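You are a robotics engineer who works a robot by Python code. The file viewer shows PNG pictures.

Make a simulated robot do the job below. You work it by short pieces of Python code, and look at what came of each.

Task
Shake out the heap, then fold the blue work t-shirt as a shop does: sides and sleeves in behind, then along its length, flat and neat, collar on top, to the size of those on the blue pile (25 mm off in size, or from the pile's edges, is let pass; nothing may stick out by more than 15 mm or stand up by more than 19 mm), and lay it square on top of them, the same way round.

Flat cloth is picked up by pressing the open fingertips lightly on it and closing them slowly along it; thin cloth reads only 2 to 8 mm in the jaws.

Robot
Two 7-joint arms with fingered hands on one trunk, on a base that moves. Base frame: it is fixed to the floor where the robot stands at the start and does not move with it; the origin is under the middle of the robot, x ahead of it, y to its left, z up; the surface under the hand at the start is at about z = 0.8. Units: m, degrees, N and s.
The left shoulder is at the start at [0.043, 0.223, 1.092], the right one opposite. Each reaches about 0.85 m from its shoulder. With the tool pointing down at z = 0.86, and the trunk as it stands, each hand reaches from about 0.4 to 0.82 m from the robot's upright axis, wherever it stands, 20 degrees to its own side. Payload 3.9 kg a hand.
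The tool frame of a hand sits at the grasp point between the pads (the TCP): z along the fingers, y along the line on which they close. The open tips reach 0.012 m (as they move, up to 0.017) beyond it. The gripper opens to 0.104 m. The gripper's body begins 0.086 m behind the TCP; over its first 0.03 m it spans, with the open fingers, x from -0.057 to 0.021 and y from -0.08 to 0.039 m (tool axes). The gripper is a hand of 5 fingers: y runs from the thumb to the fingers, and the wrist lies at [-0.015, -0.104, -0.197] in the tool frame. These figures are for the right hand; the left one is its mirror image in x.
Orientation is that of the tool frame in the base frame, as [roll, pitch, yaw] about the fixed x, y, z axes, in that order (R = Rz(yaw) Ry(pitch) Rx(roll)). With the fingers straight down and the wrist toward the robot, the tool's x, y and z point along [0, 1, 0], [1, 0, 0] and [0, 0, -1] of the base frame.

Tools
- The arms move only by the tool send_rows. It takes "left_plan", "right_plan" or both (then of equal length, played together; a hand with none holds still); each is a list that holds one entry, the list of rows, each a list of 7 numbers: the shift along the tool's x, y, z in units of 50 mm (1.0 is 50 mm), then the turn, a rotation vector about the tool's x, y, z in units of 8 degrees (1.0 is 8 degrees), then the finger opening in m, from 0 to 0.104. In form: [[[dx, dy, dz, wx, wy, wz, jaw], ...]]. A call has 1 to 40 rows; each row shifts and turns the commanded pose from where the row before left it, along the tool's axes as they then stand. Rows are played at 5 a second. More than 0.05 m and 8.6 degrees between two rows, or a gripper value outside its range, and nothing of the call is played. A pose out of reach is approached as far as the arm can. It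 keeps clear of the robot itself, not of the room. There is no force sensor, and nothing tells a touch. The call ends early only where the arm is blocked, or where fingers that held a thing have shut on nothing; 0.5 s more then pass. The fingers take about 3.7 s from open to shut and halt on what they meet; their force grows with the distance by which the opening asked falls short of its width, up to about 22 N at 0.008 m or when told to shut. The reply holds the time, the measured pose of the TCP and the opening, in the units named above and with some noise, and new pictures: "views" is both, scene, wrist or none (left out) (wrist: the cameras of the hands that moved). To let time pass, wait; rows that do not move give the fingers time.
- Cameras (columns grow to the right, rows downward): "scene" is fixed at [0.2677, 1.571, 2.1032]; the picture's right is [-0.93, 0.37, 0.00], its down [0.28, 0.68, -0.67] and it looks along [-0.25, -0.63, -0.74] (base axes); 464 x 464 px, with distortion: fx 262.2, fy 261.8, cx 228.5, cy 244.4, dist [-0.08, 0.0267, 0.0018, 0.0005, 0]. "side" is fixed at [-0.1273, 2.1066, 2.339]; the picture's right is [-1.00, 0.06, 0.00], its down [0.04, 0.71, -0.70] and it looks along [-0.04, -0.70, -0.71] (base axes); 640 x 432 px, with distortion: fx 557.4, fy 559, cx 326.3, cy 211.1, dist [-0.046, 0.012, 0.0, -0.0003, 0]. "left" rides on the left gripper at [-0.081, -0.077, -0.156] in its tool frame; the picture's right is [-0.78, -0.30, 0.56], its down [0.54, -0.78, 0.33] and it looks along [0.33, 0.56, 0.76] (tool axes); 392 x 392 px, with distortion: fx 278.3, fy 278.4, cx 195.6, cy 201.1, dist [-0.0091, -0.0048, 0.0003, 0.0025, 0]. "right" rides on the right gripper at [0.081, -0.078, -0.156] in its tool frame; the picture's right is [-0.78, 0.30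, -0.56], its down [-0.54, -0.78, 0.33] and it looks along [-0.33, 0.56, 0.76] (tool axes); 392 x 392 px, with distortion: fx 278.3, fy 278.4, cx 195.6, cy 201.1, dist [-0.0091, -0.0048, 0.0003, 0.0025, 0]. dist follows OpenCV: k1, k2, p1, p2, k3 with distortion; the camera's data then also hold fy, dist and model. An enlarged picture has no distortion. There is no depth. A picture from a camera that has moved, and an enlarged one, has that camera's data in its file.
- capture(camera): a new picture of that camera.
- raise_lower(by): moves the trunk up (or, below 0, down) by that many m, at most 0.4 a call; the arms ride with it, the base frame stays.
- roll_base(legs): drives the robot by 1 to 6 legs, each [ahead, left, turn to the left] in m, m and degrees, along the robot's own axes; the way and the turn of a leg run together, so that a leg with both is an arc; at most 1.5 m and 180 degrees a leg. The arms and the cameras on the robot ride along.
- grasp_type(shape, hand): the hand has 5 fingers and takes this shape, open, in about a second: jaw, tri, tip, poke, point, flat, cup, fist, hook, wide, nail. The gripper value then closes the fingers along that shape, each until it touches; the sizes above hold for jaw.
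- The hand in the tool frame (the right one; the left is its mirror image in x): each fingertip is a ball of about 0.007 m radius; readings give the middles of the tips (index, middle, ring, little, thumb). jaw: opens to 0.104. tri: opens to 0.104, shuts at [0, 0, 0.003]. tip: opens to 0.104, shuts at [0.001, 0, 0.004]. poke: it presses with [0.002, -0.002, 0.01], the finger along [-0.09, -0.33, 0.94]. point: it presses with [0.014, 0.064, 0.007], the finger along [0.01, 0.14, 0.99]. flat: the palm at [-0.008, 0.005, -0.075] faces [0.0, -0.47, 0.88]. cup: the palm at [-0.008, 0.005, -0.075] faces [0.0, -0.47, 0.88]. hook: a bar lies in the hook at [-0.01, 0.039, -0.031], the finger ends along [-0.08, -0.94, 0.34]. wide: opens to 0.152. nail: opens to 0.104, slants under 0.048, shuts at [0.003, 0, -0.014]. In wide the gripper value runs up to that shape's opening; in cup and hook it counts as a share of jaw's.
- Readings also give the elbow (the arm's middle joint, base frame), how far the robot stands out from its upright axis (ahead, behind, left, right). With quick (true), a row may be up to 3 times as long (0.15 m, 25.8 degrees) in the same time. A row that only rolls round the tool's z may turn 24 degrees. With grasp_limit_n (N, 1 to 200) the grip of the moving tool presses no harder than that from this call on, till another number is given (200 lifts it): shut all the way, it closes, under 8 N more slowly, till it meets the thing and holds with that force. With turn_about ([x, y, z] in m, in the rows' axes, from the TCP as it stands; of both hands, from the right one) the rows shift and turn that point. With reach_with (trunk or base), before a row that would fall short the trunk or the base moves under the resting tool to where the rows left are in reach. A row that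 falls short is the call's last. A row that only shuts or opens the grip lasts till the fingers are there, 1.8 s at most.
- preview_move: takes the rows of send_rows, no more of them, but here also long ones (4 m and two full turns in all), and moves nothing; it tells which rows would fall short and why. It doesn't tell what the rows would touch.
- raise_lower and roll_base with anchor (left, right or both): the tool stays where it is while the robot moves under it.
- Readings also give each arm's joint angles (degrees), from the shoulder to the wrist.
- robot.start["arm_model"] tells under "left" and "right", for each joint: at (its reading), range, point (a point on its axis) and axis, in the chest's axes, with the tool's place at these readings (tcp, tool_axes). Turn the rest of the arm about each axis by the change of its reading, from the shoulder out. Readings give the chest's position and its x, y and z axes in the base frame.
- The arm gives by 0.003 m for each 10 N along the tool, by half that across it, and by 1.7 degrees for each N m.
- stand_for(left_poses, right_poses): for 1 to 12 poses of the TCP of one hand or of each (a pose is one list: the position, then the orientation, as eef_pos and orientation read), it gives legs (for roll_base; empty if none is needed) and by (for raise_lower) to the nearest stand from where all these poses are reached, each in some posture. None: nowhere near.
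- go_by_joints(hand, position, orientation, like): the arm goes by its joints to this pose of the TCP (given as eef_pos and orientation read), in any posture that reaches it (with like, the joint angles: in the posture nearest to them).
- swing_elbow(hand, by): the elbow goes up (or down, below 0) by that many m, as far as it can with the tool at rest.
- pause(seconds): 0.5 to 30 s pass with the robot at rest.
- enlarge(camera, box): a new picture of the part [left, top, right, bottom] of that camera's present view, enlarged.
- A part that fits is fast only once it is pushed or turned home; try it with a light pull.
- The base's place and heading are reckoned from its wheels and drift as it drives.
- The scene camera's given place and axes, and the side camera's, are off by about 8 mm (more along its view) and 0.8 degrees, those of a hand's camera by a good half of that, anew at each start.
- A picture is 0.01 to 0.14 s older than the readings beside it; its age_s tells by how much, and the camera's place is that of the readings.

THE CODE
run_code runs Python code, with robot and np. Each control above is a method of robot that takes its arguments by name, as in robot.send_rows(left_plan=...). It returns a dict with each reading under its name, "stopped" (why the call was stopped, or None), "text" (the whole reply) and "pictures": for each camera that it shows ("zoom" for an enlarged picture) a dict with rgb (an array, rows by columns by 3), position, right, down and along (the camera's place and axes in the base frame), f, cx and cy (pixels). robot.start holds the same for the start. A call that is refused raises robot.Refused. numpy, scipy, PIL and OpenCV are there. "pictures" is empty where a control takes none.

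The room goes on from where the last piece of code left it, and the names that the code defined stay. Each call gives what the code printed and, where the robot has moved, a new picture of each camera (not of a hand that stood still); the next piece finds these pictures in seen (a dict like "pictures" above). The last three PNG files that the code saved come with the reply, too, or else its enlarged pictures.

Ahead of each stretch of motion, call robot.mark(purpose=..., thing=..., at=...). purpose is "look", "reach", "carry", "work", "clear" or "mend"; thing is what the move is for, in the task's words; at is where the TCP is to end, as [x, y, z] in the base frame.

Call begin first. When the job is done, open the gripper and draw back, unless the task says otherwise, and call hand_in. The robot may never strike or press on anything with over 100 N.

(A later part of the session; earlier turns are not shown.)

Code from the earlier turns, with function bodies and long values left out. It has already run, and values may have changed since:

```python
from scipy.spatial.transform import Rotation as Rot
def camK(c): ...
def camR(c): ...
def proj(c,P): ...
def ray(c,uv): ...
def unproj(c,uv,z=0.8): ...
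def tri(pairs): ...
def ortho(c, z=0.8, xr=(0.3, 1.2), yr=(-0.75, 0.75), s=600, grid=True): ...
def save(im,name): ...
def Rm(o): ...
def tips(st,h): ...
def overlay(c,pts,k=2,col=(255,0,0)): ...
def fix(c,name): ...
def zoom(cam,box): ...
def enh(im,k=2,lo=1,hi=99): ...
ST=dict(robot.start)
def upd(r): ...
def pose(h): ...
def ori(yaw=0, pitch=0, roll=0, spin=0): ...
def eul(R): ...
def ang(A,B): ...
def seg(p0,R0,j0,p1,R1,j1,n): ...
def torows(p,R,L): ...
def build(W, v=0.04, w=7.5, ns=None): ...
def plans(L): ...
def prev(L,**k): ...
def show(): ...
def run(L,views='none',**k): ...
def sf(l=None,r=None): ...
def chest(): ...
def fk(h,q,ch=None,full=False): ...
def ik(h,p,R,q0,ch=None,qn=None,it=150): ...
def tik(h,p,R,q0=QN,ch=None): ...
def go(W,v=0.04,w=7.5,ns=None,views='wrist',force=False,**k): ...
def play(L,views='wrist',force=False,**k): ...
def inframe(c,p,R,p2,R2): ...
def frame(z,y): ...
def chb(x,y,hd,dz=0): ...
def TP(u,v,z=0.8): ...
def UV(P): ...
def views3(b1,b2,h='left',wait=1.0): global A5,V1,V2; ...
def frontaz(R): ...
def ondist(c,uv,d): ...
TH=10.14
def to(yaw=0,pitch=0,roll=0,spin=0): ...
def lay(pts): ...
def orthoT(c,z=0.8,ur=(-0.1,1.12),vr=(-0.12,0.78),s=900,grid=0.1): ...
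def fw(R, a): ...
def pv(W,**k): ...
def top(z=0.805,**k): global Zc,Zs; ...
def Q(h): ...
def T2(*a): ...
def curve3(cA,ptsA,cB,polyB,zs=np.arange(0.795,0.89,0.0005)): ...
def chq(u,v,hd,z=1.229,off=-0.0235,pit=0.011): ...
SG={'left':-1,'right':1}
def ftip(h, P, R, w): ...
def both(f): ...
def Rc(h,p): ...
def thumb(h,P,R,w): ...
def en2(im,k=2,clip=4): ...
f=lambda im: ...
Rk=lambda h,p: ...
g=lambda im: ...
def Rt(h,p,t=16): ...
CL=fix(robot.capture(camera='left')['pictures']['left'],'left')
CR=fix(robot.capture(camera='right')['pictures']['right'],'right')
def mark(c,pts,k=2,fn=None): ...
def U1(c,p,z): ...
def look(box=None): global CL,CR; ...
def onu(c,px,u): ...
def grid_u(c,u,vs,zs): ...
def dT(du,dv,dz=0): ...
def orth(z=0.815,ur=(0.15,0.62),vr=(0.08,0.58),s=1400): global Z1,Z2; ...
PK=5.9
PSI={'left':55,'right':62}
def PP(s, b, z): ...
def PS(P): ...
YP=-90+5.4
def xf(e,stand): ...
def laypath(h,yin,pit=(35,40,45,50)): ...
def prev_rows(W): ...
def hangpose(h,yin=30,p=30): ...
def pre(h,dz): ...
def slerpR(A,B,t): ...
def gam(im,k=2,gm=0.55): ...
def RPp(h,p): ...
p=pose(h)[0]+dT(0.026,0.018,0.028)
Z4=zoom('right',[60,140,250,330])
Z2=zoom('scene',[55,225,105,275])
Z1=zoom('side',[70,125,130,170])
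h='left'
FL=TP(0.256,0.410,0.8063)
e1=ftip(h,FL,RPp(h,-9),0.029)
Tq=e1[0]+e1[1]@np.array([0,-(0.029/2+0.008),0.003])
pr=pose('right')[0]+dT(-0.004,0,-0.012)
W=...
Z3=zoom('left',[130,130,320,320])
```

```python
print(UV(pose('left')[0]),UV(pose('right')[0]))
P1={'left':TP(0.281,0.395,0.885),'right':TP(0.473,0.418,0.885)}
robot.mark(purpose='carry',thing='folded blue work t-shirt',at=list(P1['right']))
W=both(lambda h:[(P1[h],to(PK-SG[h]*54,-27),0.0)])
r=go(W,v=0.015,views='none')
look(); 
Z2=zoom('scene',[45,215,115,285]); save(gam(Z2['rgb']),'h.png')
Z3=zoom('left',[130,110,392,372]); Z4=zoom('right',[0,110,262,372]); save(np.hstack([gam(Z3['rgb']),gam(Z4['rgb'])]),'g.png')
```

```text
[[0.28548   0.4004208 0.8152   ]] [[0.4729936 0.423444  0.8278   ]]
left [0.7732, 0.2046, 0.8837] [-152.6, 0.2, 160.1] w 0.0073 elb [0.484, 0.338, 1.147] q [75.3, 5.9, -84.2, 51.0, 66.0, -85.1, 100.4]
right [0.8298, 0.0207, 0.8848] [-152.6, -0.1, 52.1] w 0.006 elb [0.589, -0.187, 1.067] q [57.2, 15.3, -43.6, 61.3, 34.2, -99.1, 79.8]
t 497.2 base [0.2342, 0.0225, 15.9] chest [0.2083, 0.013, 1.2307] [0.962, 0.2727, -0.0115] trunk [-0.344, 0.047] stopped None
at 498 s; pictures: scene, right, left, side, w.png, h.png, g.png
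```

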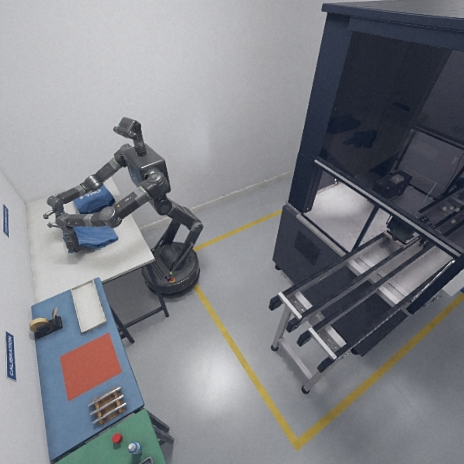

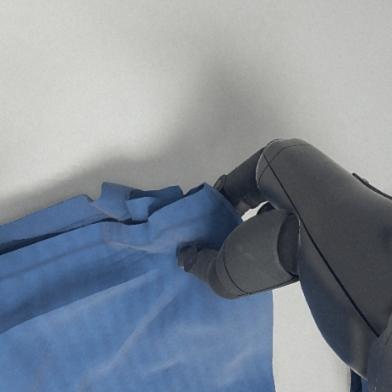

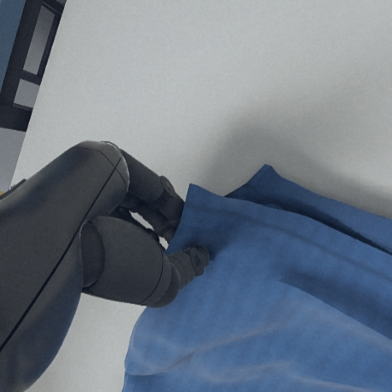

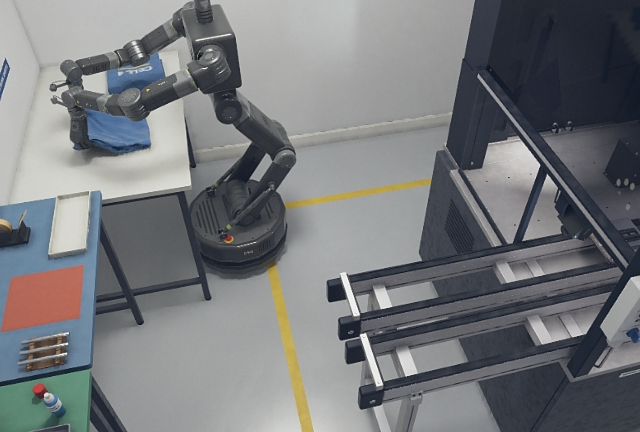

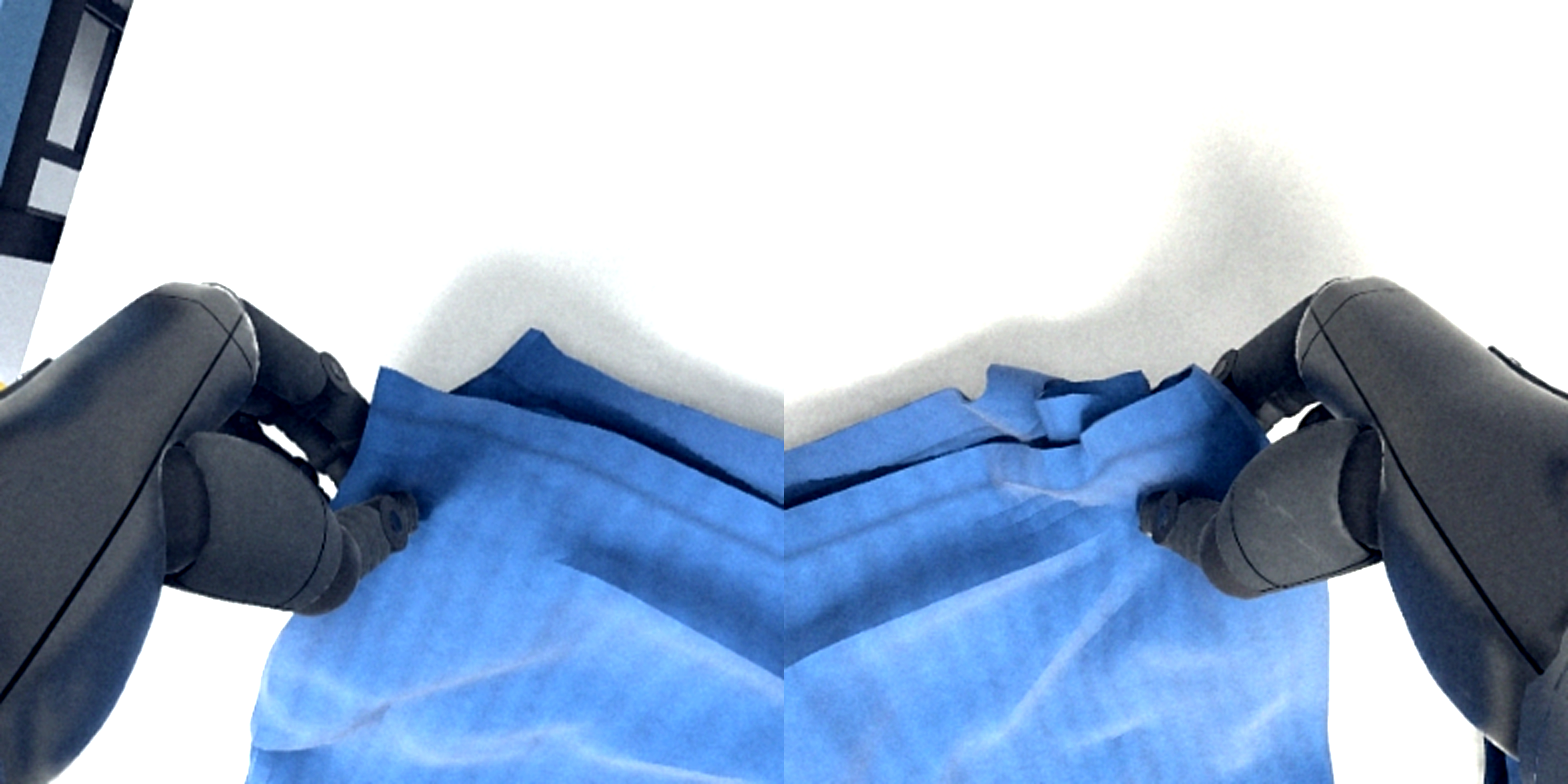

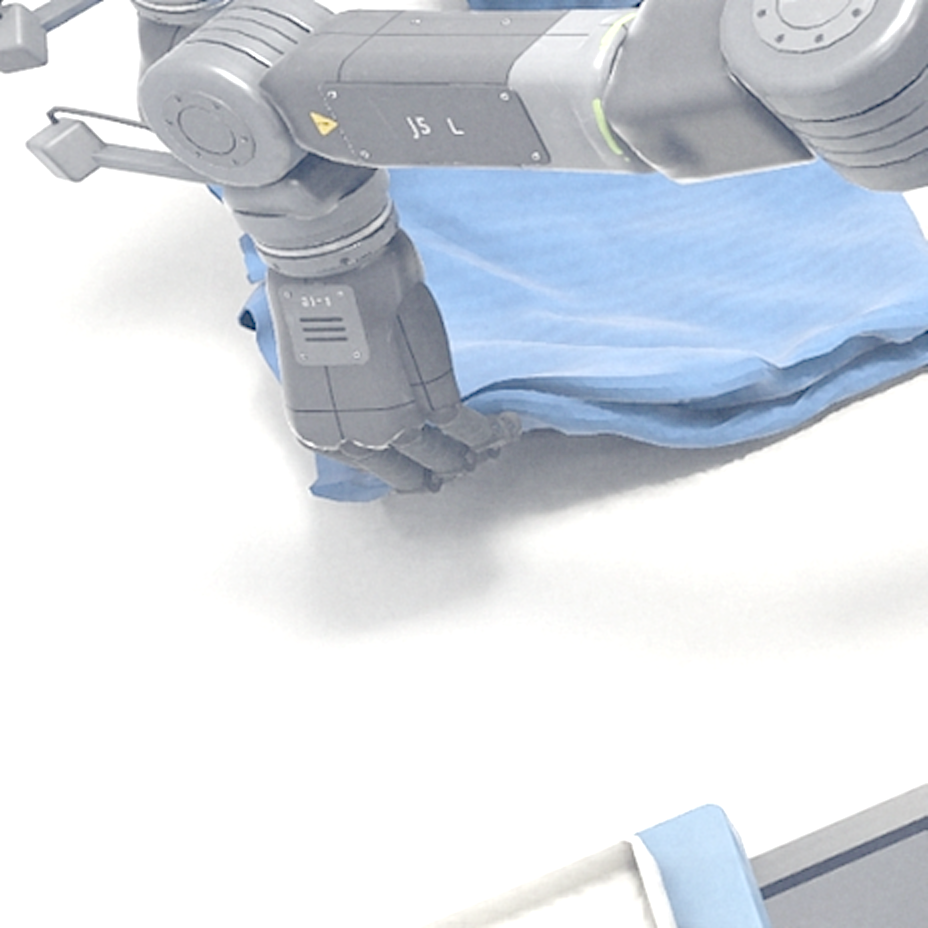

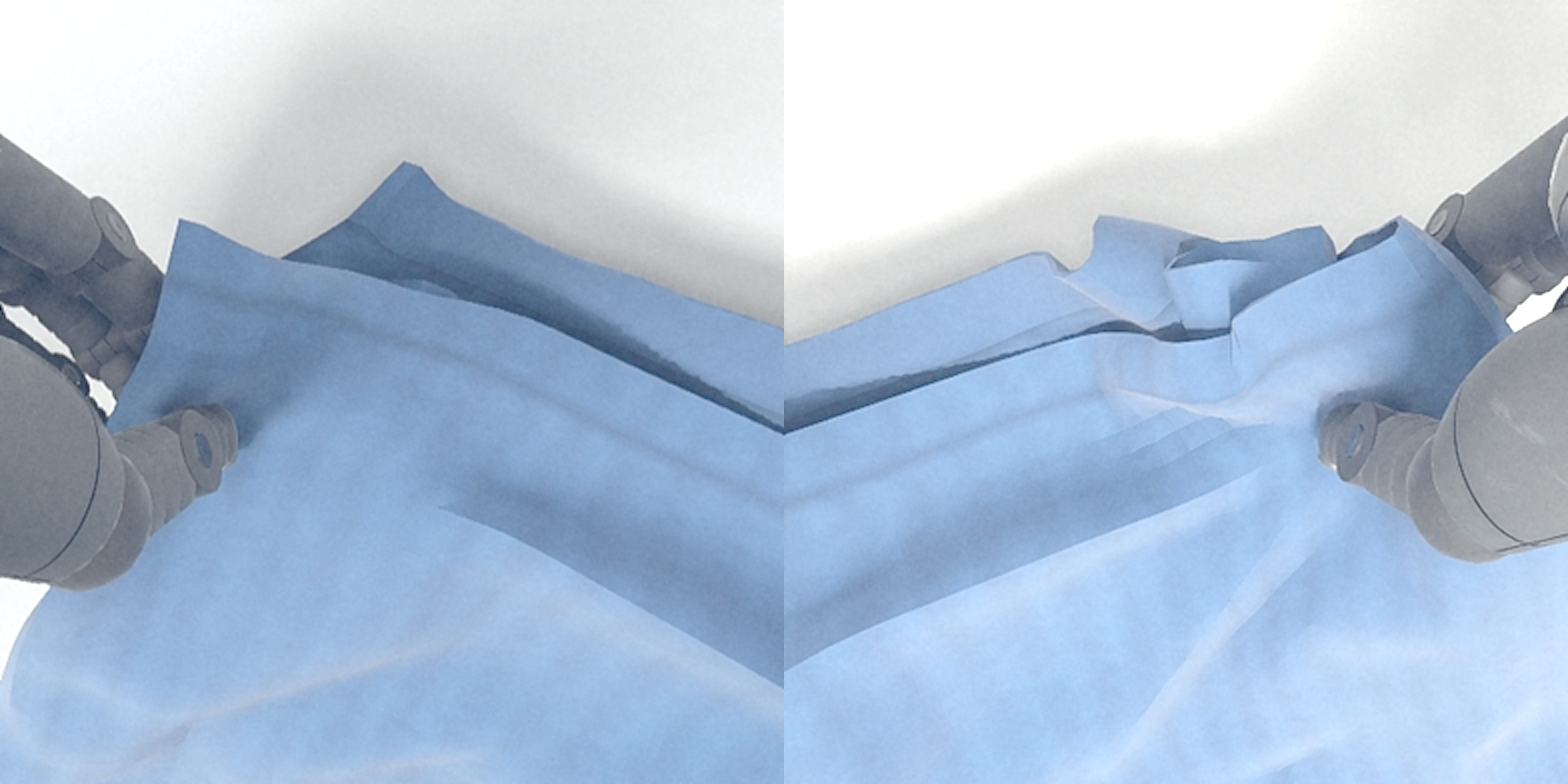

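```python
def Rg(h,y0,yin,p,t): return to(y0+SG[h]*yin,p)@Rot.from_euler('y',t*SG[h],degrees=True).as_matrix()
HD=0.1025
def pair(u,v,z,yaw,h,hd=None):
    a=np.radians(yaw); hd=hd or HD; return TP(u+SG[h]*hd*np.cos(a),v+SG[h]*hd*np.sin(a),z)
RH=both(lambda h: Rg(h,3,0,25,42))
def lift(h):
    R0=pose(h)[1]
    return [(pair(0.378,0.375,0.97,6,h,0.100),slerpR(R0,RH[h],0.35),0.0),(pair(0.38,0.33,1.05,5,h),slerpR(R0,RH[h],0.75),0.0),(pair(0.38,0.30,1.12,4,h),RH[h],0.0),(pair(0.38,0.30,1.18,3,h),RH[h],0.0)]
def laypath2(h):
    return [(PP(s,0.005-SG[h]*HD,z),Rg(h,YP,*o),0.0) for (s,z),o in zip([(0.36,1.17),(0.27,1.09),(0.15,0.98),(0.07,0.878)],[(3,28,40),(10,36,35),(18,44,30),(25,48,25)])]
for stand in [(0.5,-0.165,-55),(0.5,-0.165,-62),(0.52,-0.17,-58)]:
    W=both(lambda h:lift(h)+[xf(e,stand) for e in laypath2(h)]); print(stand,prev_rows(W))
L=build(both(lift),0.03,7.5,None)
def pt(e,h,o): return e[0]+e[1]@(np.array(o)*[SG[h],1,1])
for a,b in zip(L['left'],L['right']):
    print(round(np.linalg.norm(pt(a,'left',[0.081,-0.078,-0.156])-pt(b,'right',[0.081,-0.078,-0.156])),3),round(np.linalg.norm(pt(a,'left',[-0.015,-0.104,-0.197])-pt(b,'right',[-0.015,-0.104,-0.197])),3),end=' | ')
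```

```text
(0.5, -0.165, -55) ['every row is in reach']
(0.5, -0.165, -62) ['every row is in reach']
(0.52, -0.17, -58) ['every row is in reach']
0.105 0.224 | 0.111 0.244 | 0.12 0.266 | 0.133 0.29 | 0.146 0.313 | 0.162 0.337 | 0.18 0.362 | 0.2 0.388 | 0.222 0.414 | 0.244 0.44 | 0.268 0.466 | 0.293 0.491 | 0.293 0.491 | 0.293 0.491 | 0.293 0.491 |
at 498 s; pictures: scene, side
```

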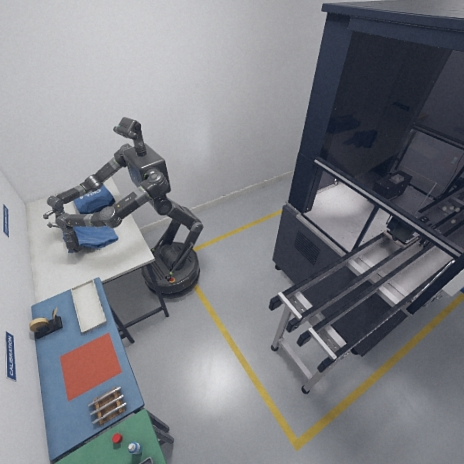

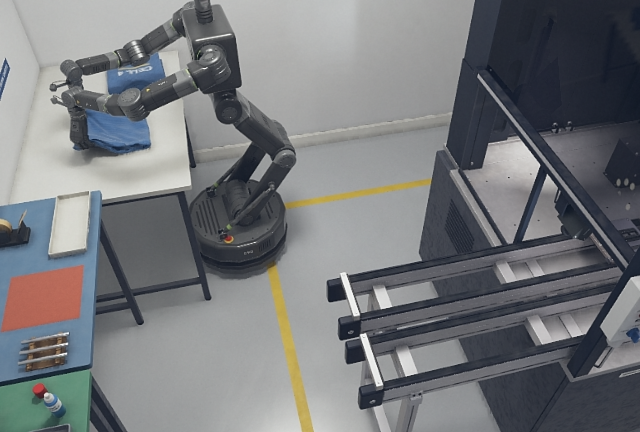

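```python
LF=both(lift)
robot.mark(purpose='carry',thing='folded blue work t-shirt',at=list(LF['right'][2][0]))
r=go({h:LF[h][:3] for h in LF},v=0.02,w=6,views='none')
look()
Z2=zoom('scene',[45,175,145,275]); Z1=zoom('side',[50,50,190,175]); save(gam(Z2['rgb']),'h.png'); save(enh(Z1['rgb']),'s.png')
```

```text
left [0.6729, 0.1898, 1.1202] [148.0, 37.2, 82.0] w 0.0071 elb [0.31, 0.538, 1.186] q [77.3, 54.1, -80.9, 127.5, 23.3, -40.5, 102.9]
right [0.7221, -0.007, 1.1204] [147.8, -37.0, 123.9] w 0.005 elb [0.474, -0.416, 1.062] q [26.1, 54.4, -18.3, 130.4, 47.3, -48.3, 60.5]
t 501.4 base [0.2342, 0.0225, 15.9] chest [0.2064, 0.0124, 1.2304] [0.9621, 0.2727, -0.01] trunk [-0.344, 0.047] stopped None
at 502 s; pictures: scene, right, left, side, w.png, h.png, s.png
```

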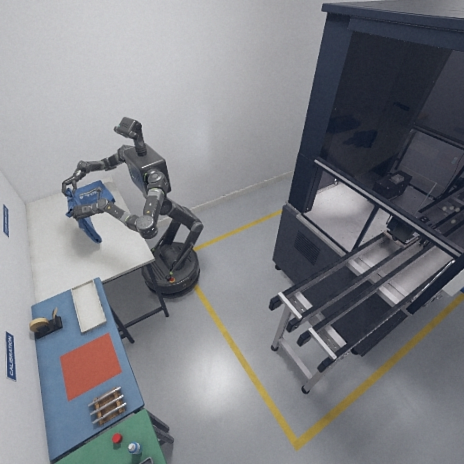

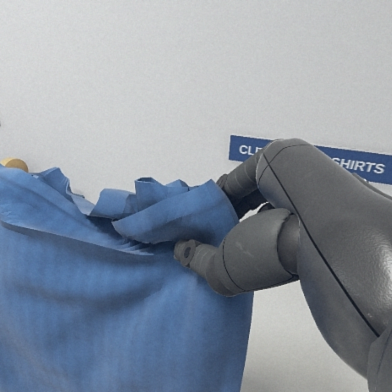

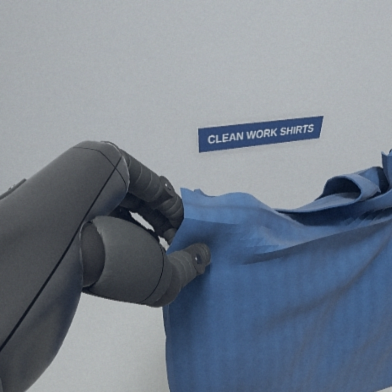

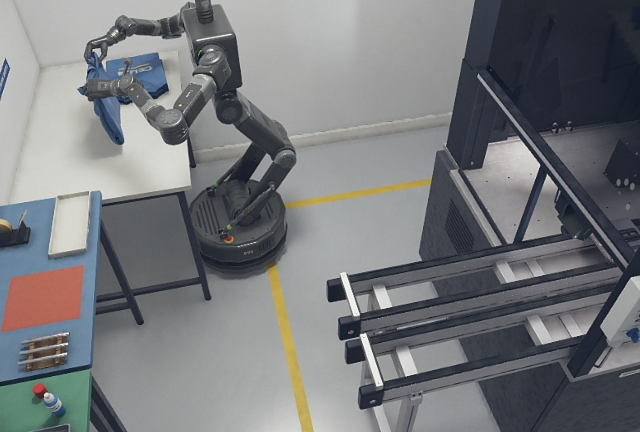

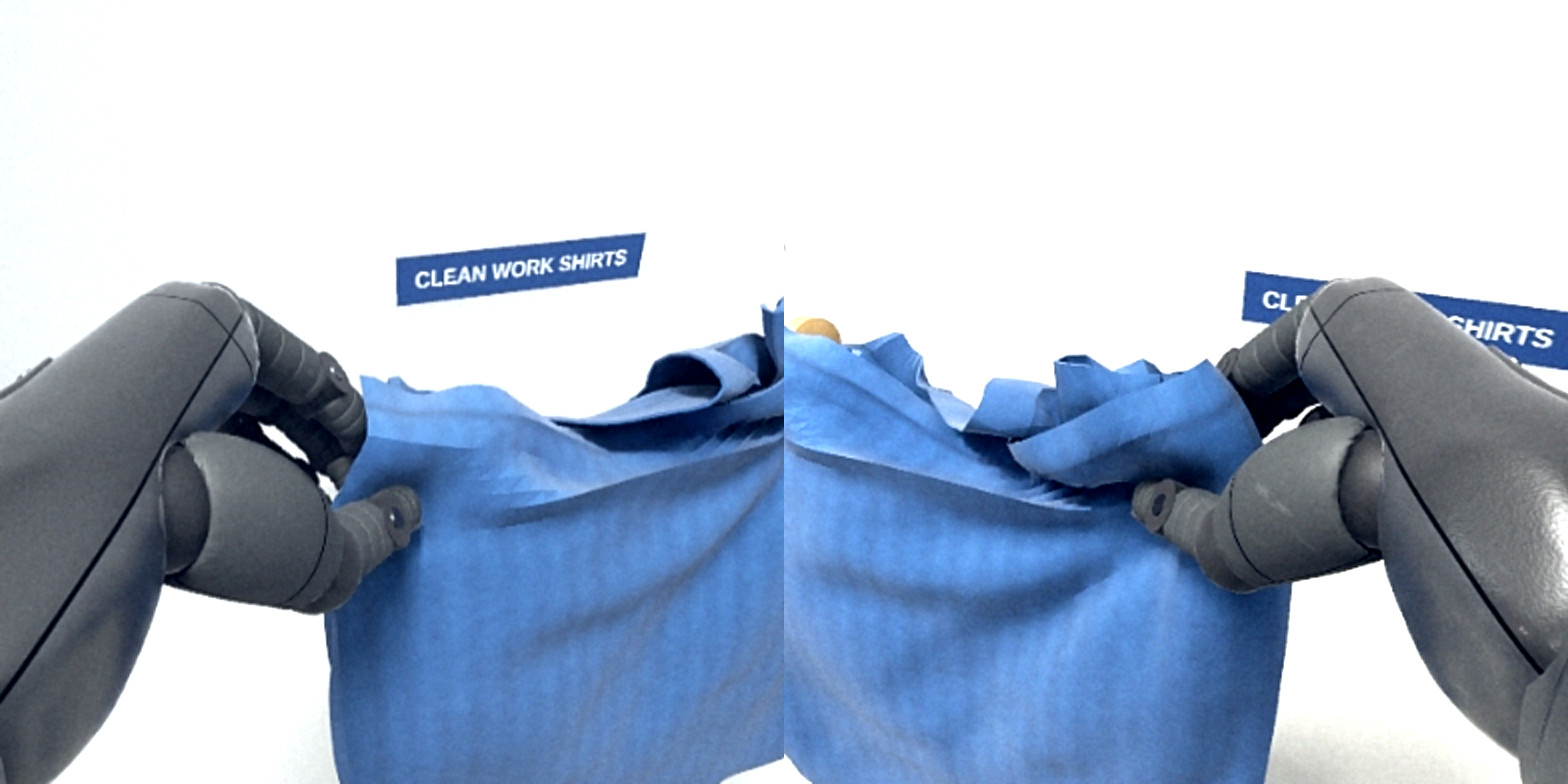

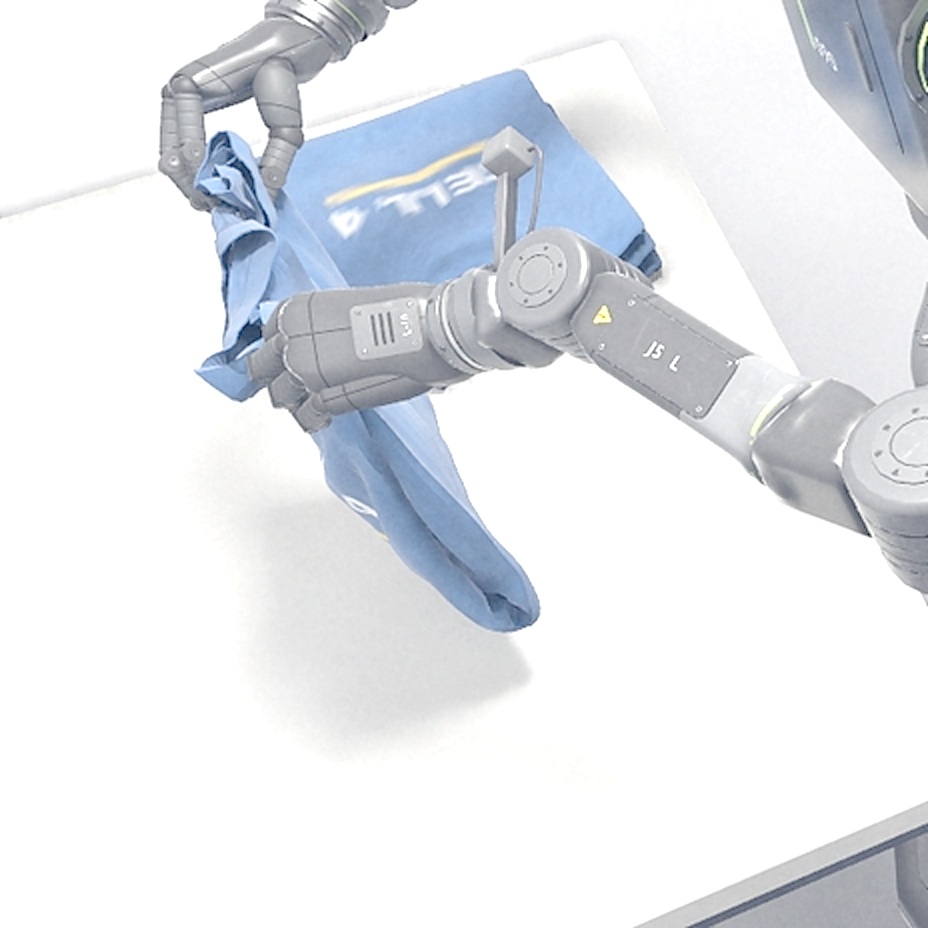

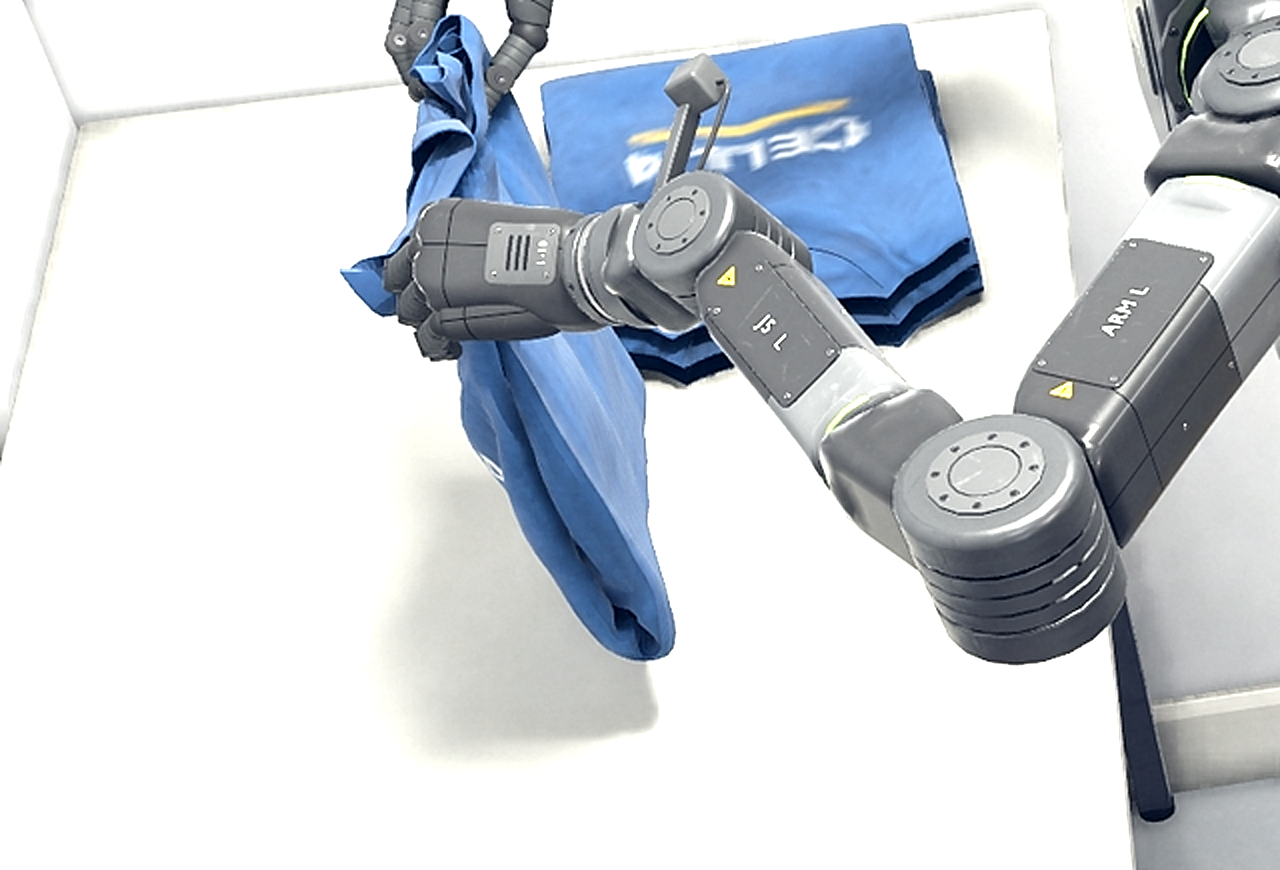

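```python
T2((Z1,(648,658)),(Z2,(512,630))); T2((Z1,(620,610)),(Z2,(490,595))); T2((Z1,(341,270)),(Z2,(195,371)))
T2((Z1,(645,395)),(Z2,(433,400)))
print(UV(pose('left')[0]),UV(pose('right')[0]))
print({k:ST[k] for k in ST if 'stand' in k or 'out' in k})
```

```text
[0.3   0.275 0.826] [array([0. , 0.3]), array([ 0.1, -0.1])]
[0.277 0.276 0.883] [array([ 0.8, -0.9]), array([-0.3,  1. ])]
[0.289 0.364 1.132] [array([ 0.5, -0.6]), array([-0.1,  0.8])]
[0.53  0.268 0.872] [array([ 1.4, -3.2]), array([-0.4,  3. ])]
[[0.2779392 0.2924024 1.1202   ]] [[0.4802496 0.3061784 1.1204   ]]
{'stands out': [0.52, 0.34, 0.54, 0.57], "left joints allow a turn about the tool's z of": [360.0, -110.0], 'right hand out of reach, approached as far as the arm can': 'row 8 (row 8: joint 7 at its end (1 is at the shoulder); short by 0.013 m and 5.0 degrees)', "right joints allow a turn about the tool's z of": [120.0, -20.0]}
at 502 s; pictures: none, as the robot has not moved
```

```python
robot.mark(purpose='carry',thing='folded blue work t-shirt',at=list(PP(0.36,-0.1,1.17)))
r=go({h:LF[h][3:] for h in LF},v=0.02,views='none')
b=ST['robot x, y, heading']; bu=UV([b[0],b[1],0])[0]; hd=b[2]-TH
du,dv=0.51-bu[0],-0.17-bu[1]; a=np.radians(hd)
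legs=[[float(-du*np.sin(a)+dv*np.cos(a)),float(-du*np.cos(a)-dv*np.sin(a)),0],[0,0,float(-58-hd)]]; print(legs)
r=upd(robot.roll_base(legs=legs)); show()
b=ST['robot x, y, heading']; print(UV([b[0],b[1],0]),b[2]-TH)
look()
Z2=zoom('scene',[45,150,145,250]); Z1=zoom('side',[70,0,220,125]); save(gam(Z2['rgb']),'h.png'); save(enh(Z1['rgb']),'s.png')
```

```text
left [0.675, 0.1904, 1.1796] [148.2, 37.2, 82.7] w 0.0071 elb [0.317, 0.538, 1.219] q [86.2, 53.5, -78.6, 127.2, 36.6, -44.3, 98.4]
right [0.7225, -0.0093, 1.1798] [148.0, -37.1, 124.1] w 0.0043 elb [0.503, -0.41, 1.088] q [37.6, 55.0, -18.0, 130.0, 55.5, -56.3, 61.4]
t 503.0 base [0.2342, 0.0225, 15.9] chest [0.2064, 0.0124, 1.2304] [0.9621, 0.2726, -0.01] trunk [-0.344, 0.047] stopped None
[[-0.015787555077652136, -0.14379032882760276, 0], [0, 0, -63.76]]
left [0.5992, -0.4482, 1.1794] [148.2, 37.2, 18.0] w 0.0069 elb [0.76, 0.024, 1.219] q [86.2, 53.5, -78.6, 127.2, 36.5, -44.3, 98.5]
right [0.4387, -0.5758, 1.1797] [147.8, -37.4, 59.6] w 0.0029 elb [-0.018, -0.549, 1.088] q [37.3, 55.1, -17.8, 130.2, 55.4, -56.1, 61.7]
t 507.1 base [0.2553, -0.1201, -48.8] chest [0.2377, -0.1008, 1.2304] [0.6582, -0.7528, -0.01] trunk [-0.345, 0.047] stopped None
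[[ 0.5093832 -0.1730584  0.       ]] -58.94
at 508 s; pictures: scene, right, left, side, w.png, h.png, s.png
```

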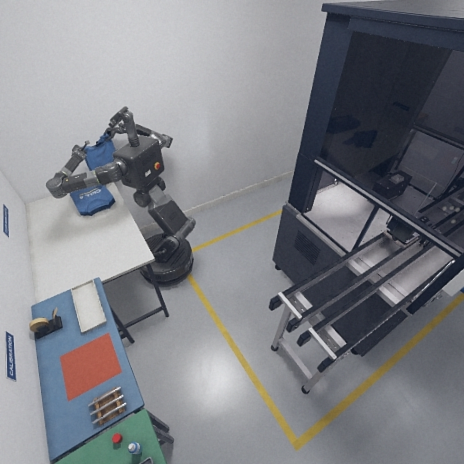

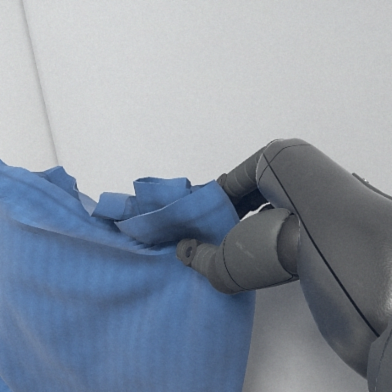

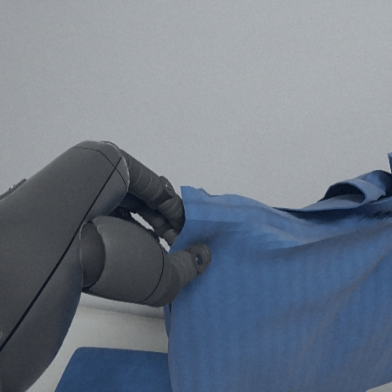

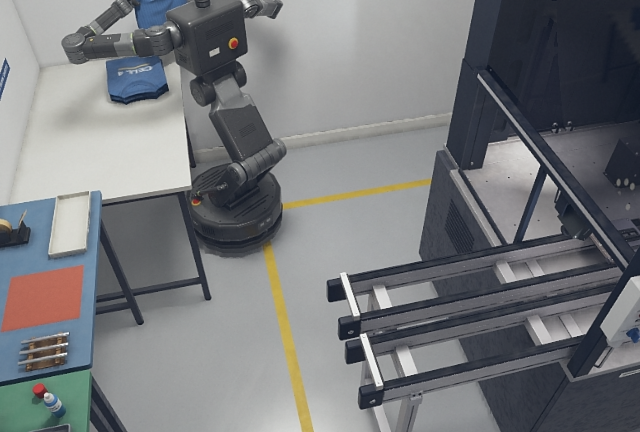

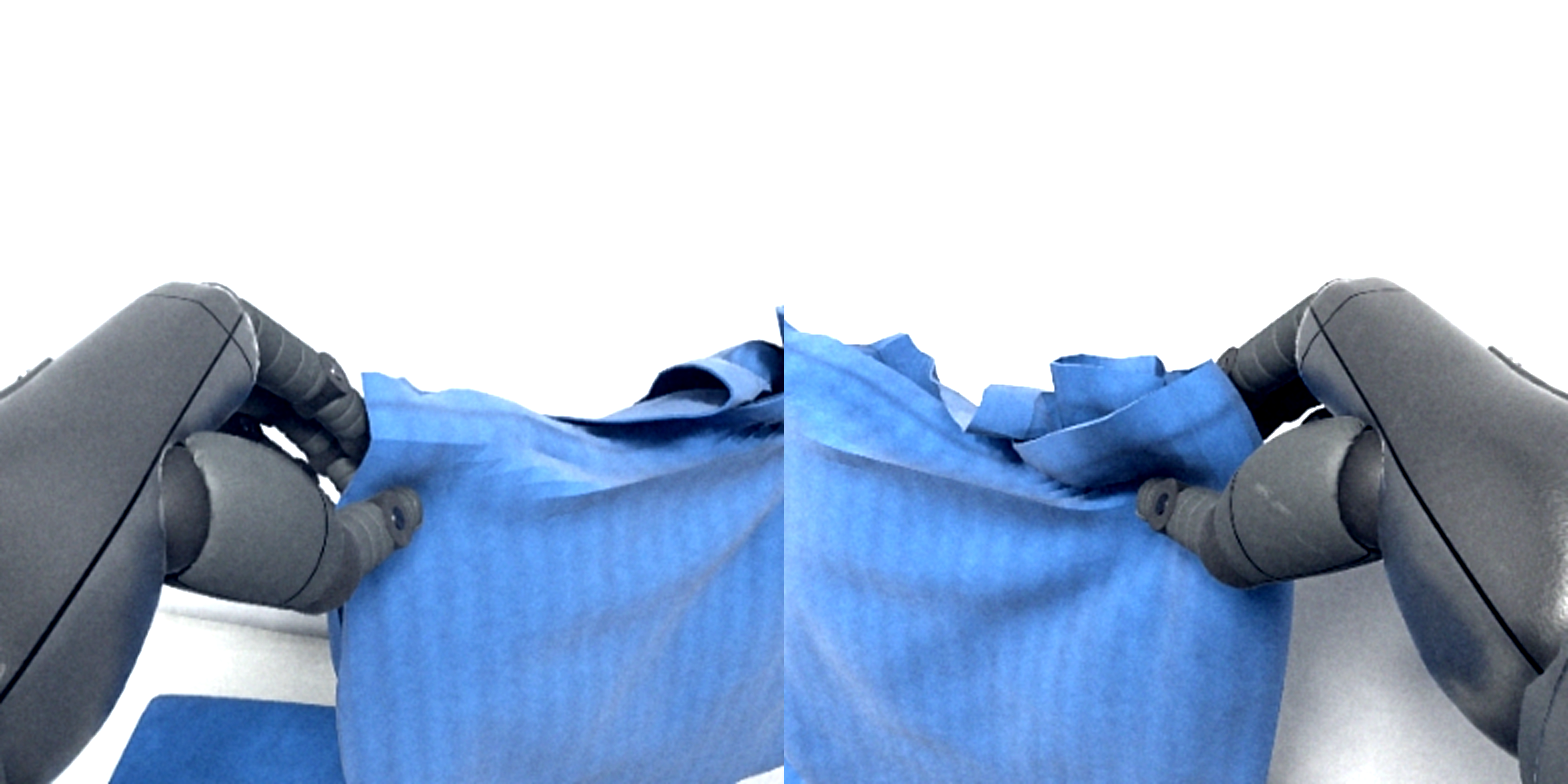

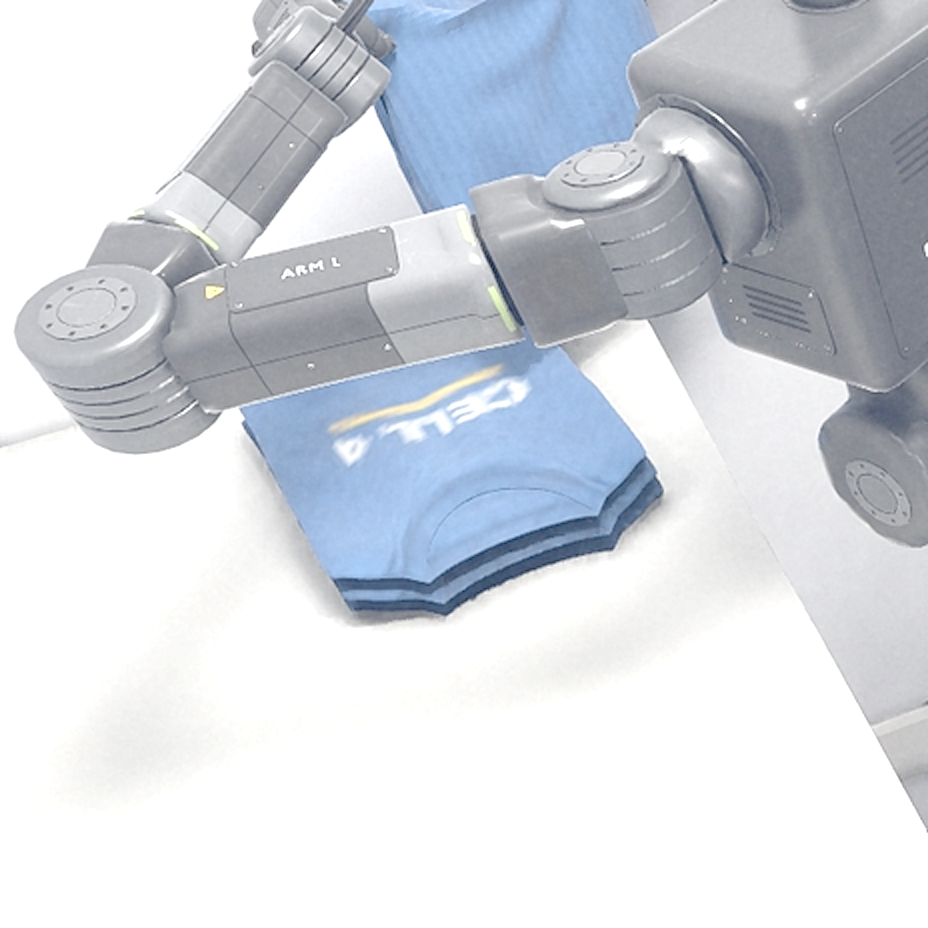

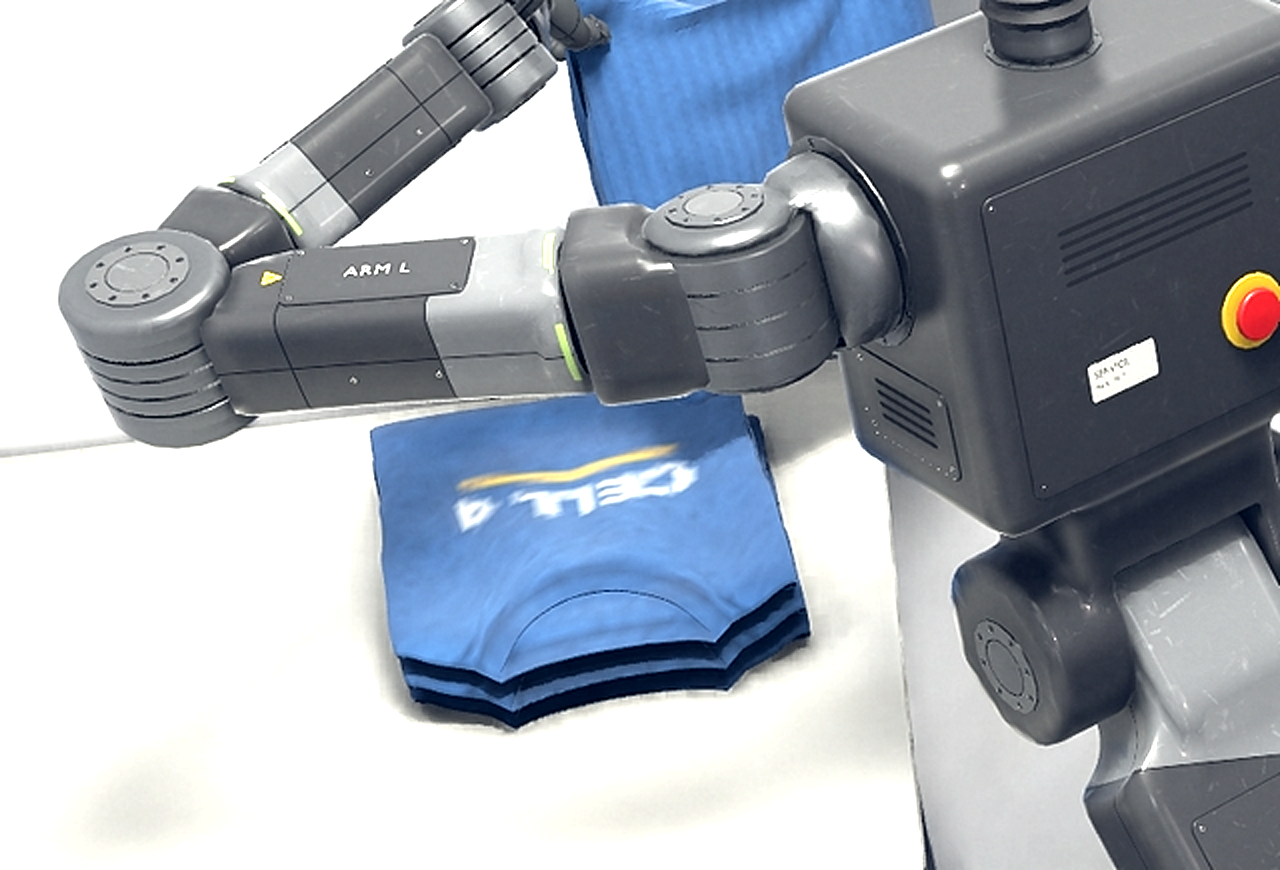

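```python
c=U1(CL,(155,696),0.853); print('far foot corner told',c)
off=np.clip(c[:2]-np.array([0.985,0.358]),-0.015,0.015)*0.6; print(off)
W=both(lambda h:[(PP(0.355,0.008-SG[h]*HD,1.165)+dT(*off),Rg(h,YP,3,28,40),0.0)])
r=go(W,v=0.025,w=5,views='none')
Z1=zoom('side',[70,0,200,110]); Z2=zoom('scene',[55,135,135,215]); look()
save(gam(Z2['rgb']),'h.png'); save(enh(Z1['rgb']),'s.png')
```

```text
far foot corner told [0.999 0.345 0.853]
[ 0.0084 -0.0078]
left [0.834, -0.5164, 1.1639] [145.2, 34.5, -8.9] w 0.0069 elb [0.736, -0.101, 1.202] q [83.0, 30.5, -62.3, 38.2, 134.1, -60.8, -34.6]
right [0.6378, -0.5692, 1.1647] [145.2, -34.4, 40.2] w 0.0029 elb [0.221, -0.527, 1.059] q [55.5, 14.9, -44.3, 108.2, 2.7, -77.0, 78.8]
t 511.6 base [0.2553, -0.1201, -48.8] chest [0.2403, -0.1011, 1.2305] [0.6591, -0.752, -0.0115] trunk [-0.345, 0.047] stopped None
at 512 s; pictures: scene, right, left, side, w.png, h.png, s.png
```

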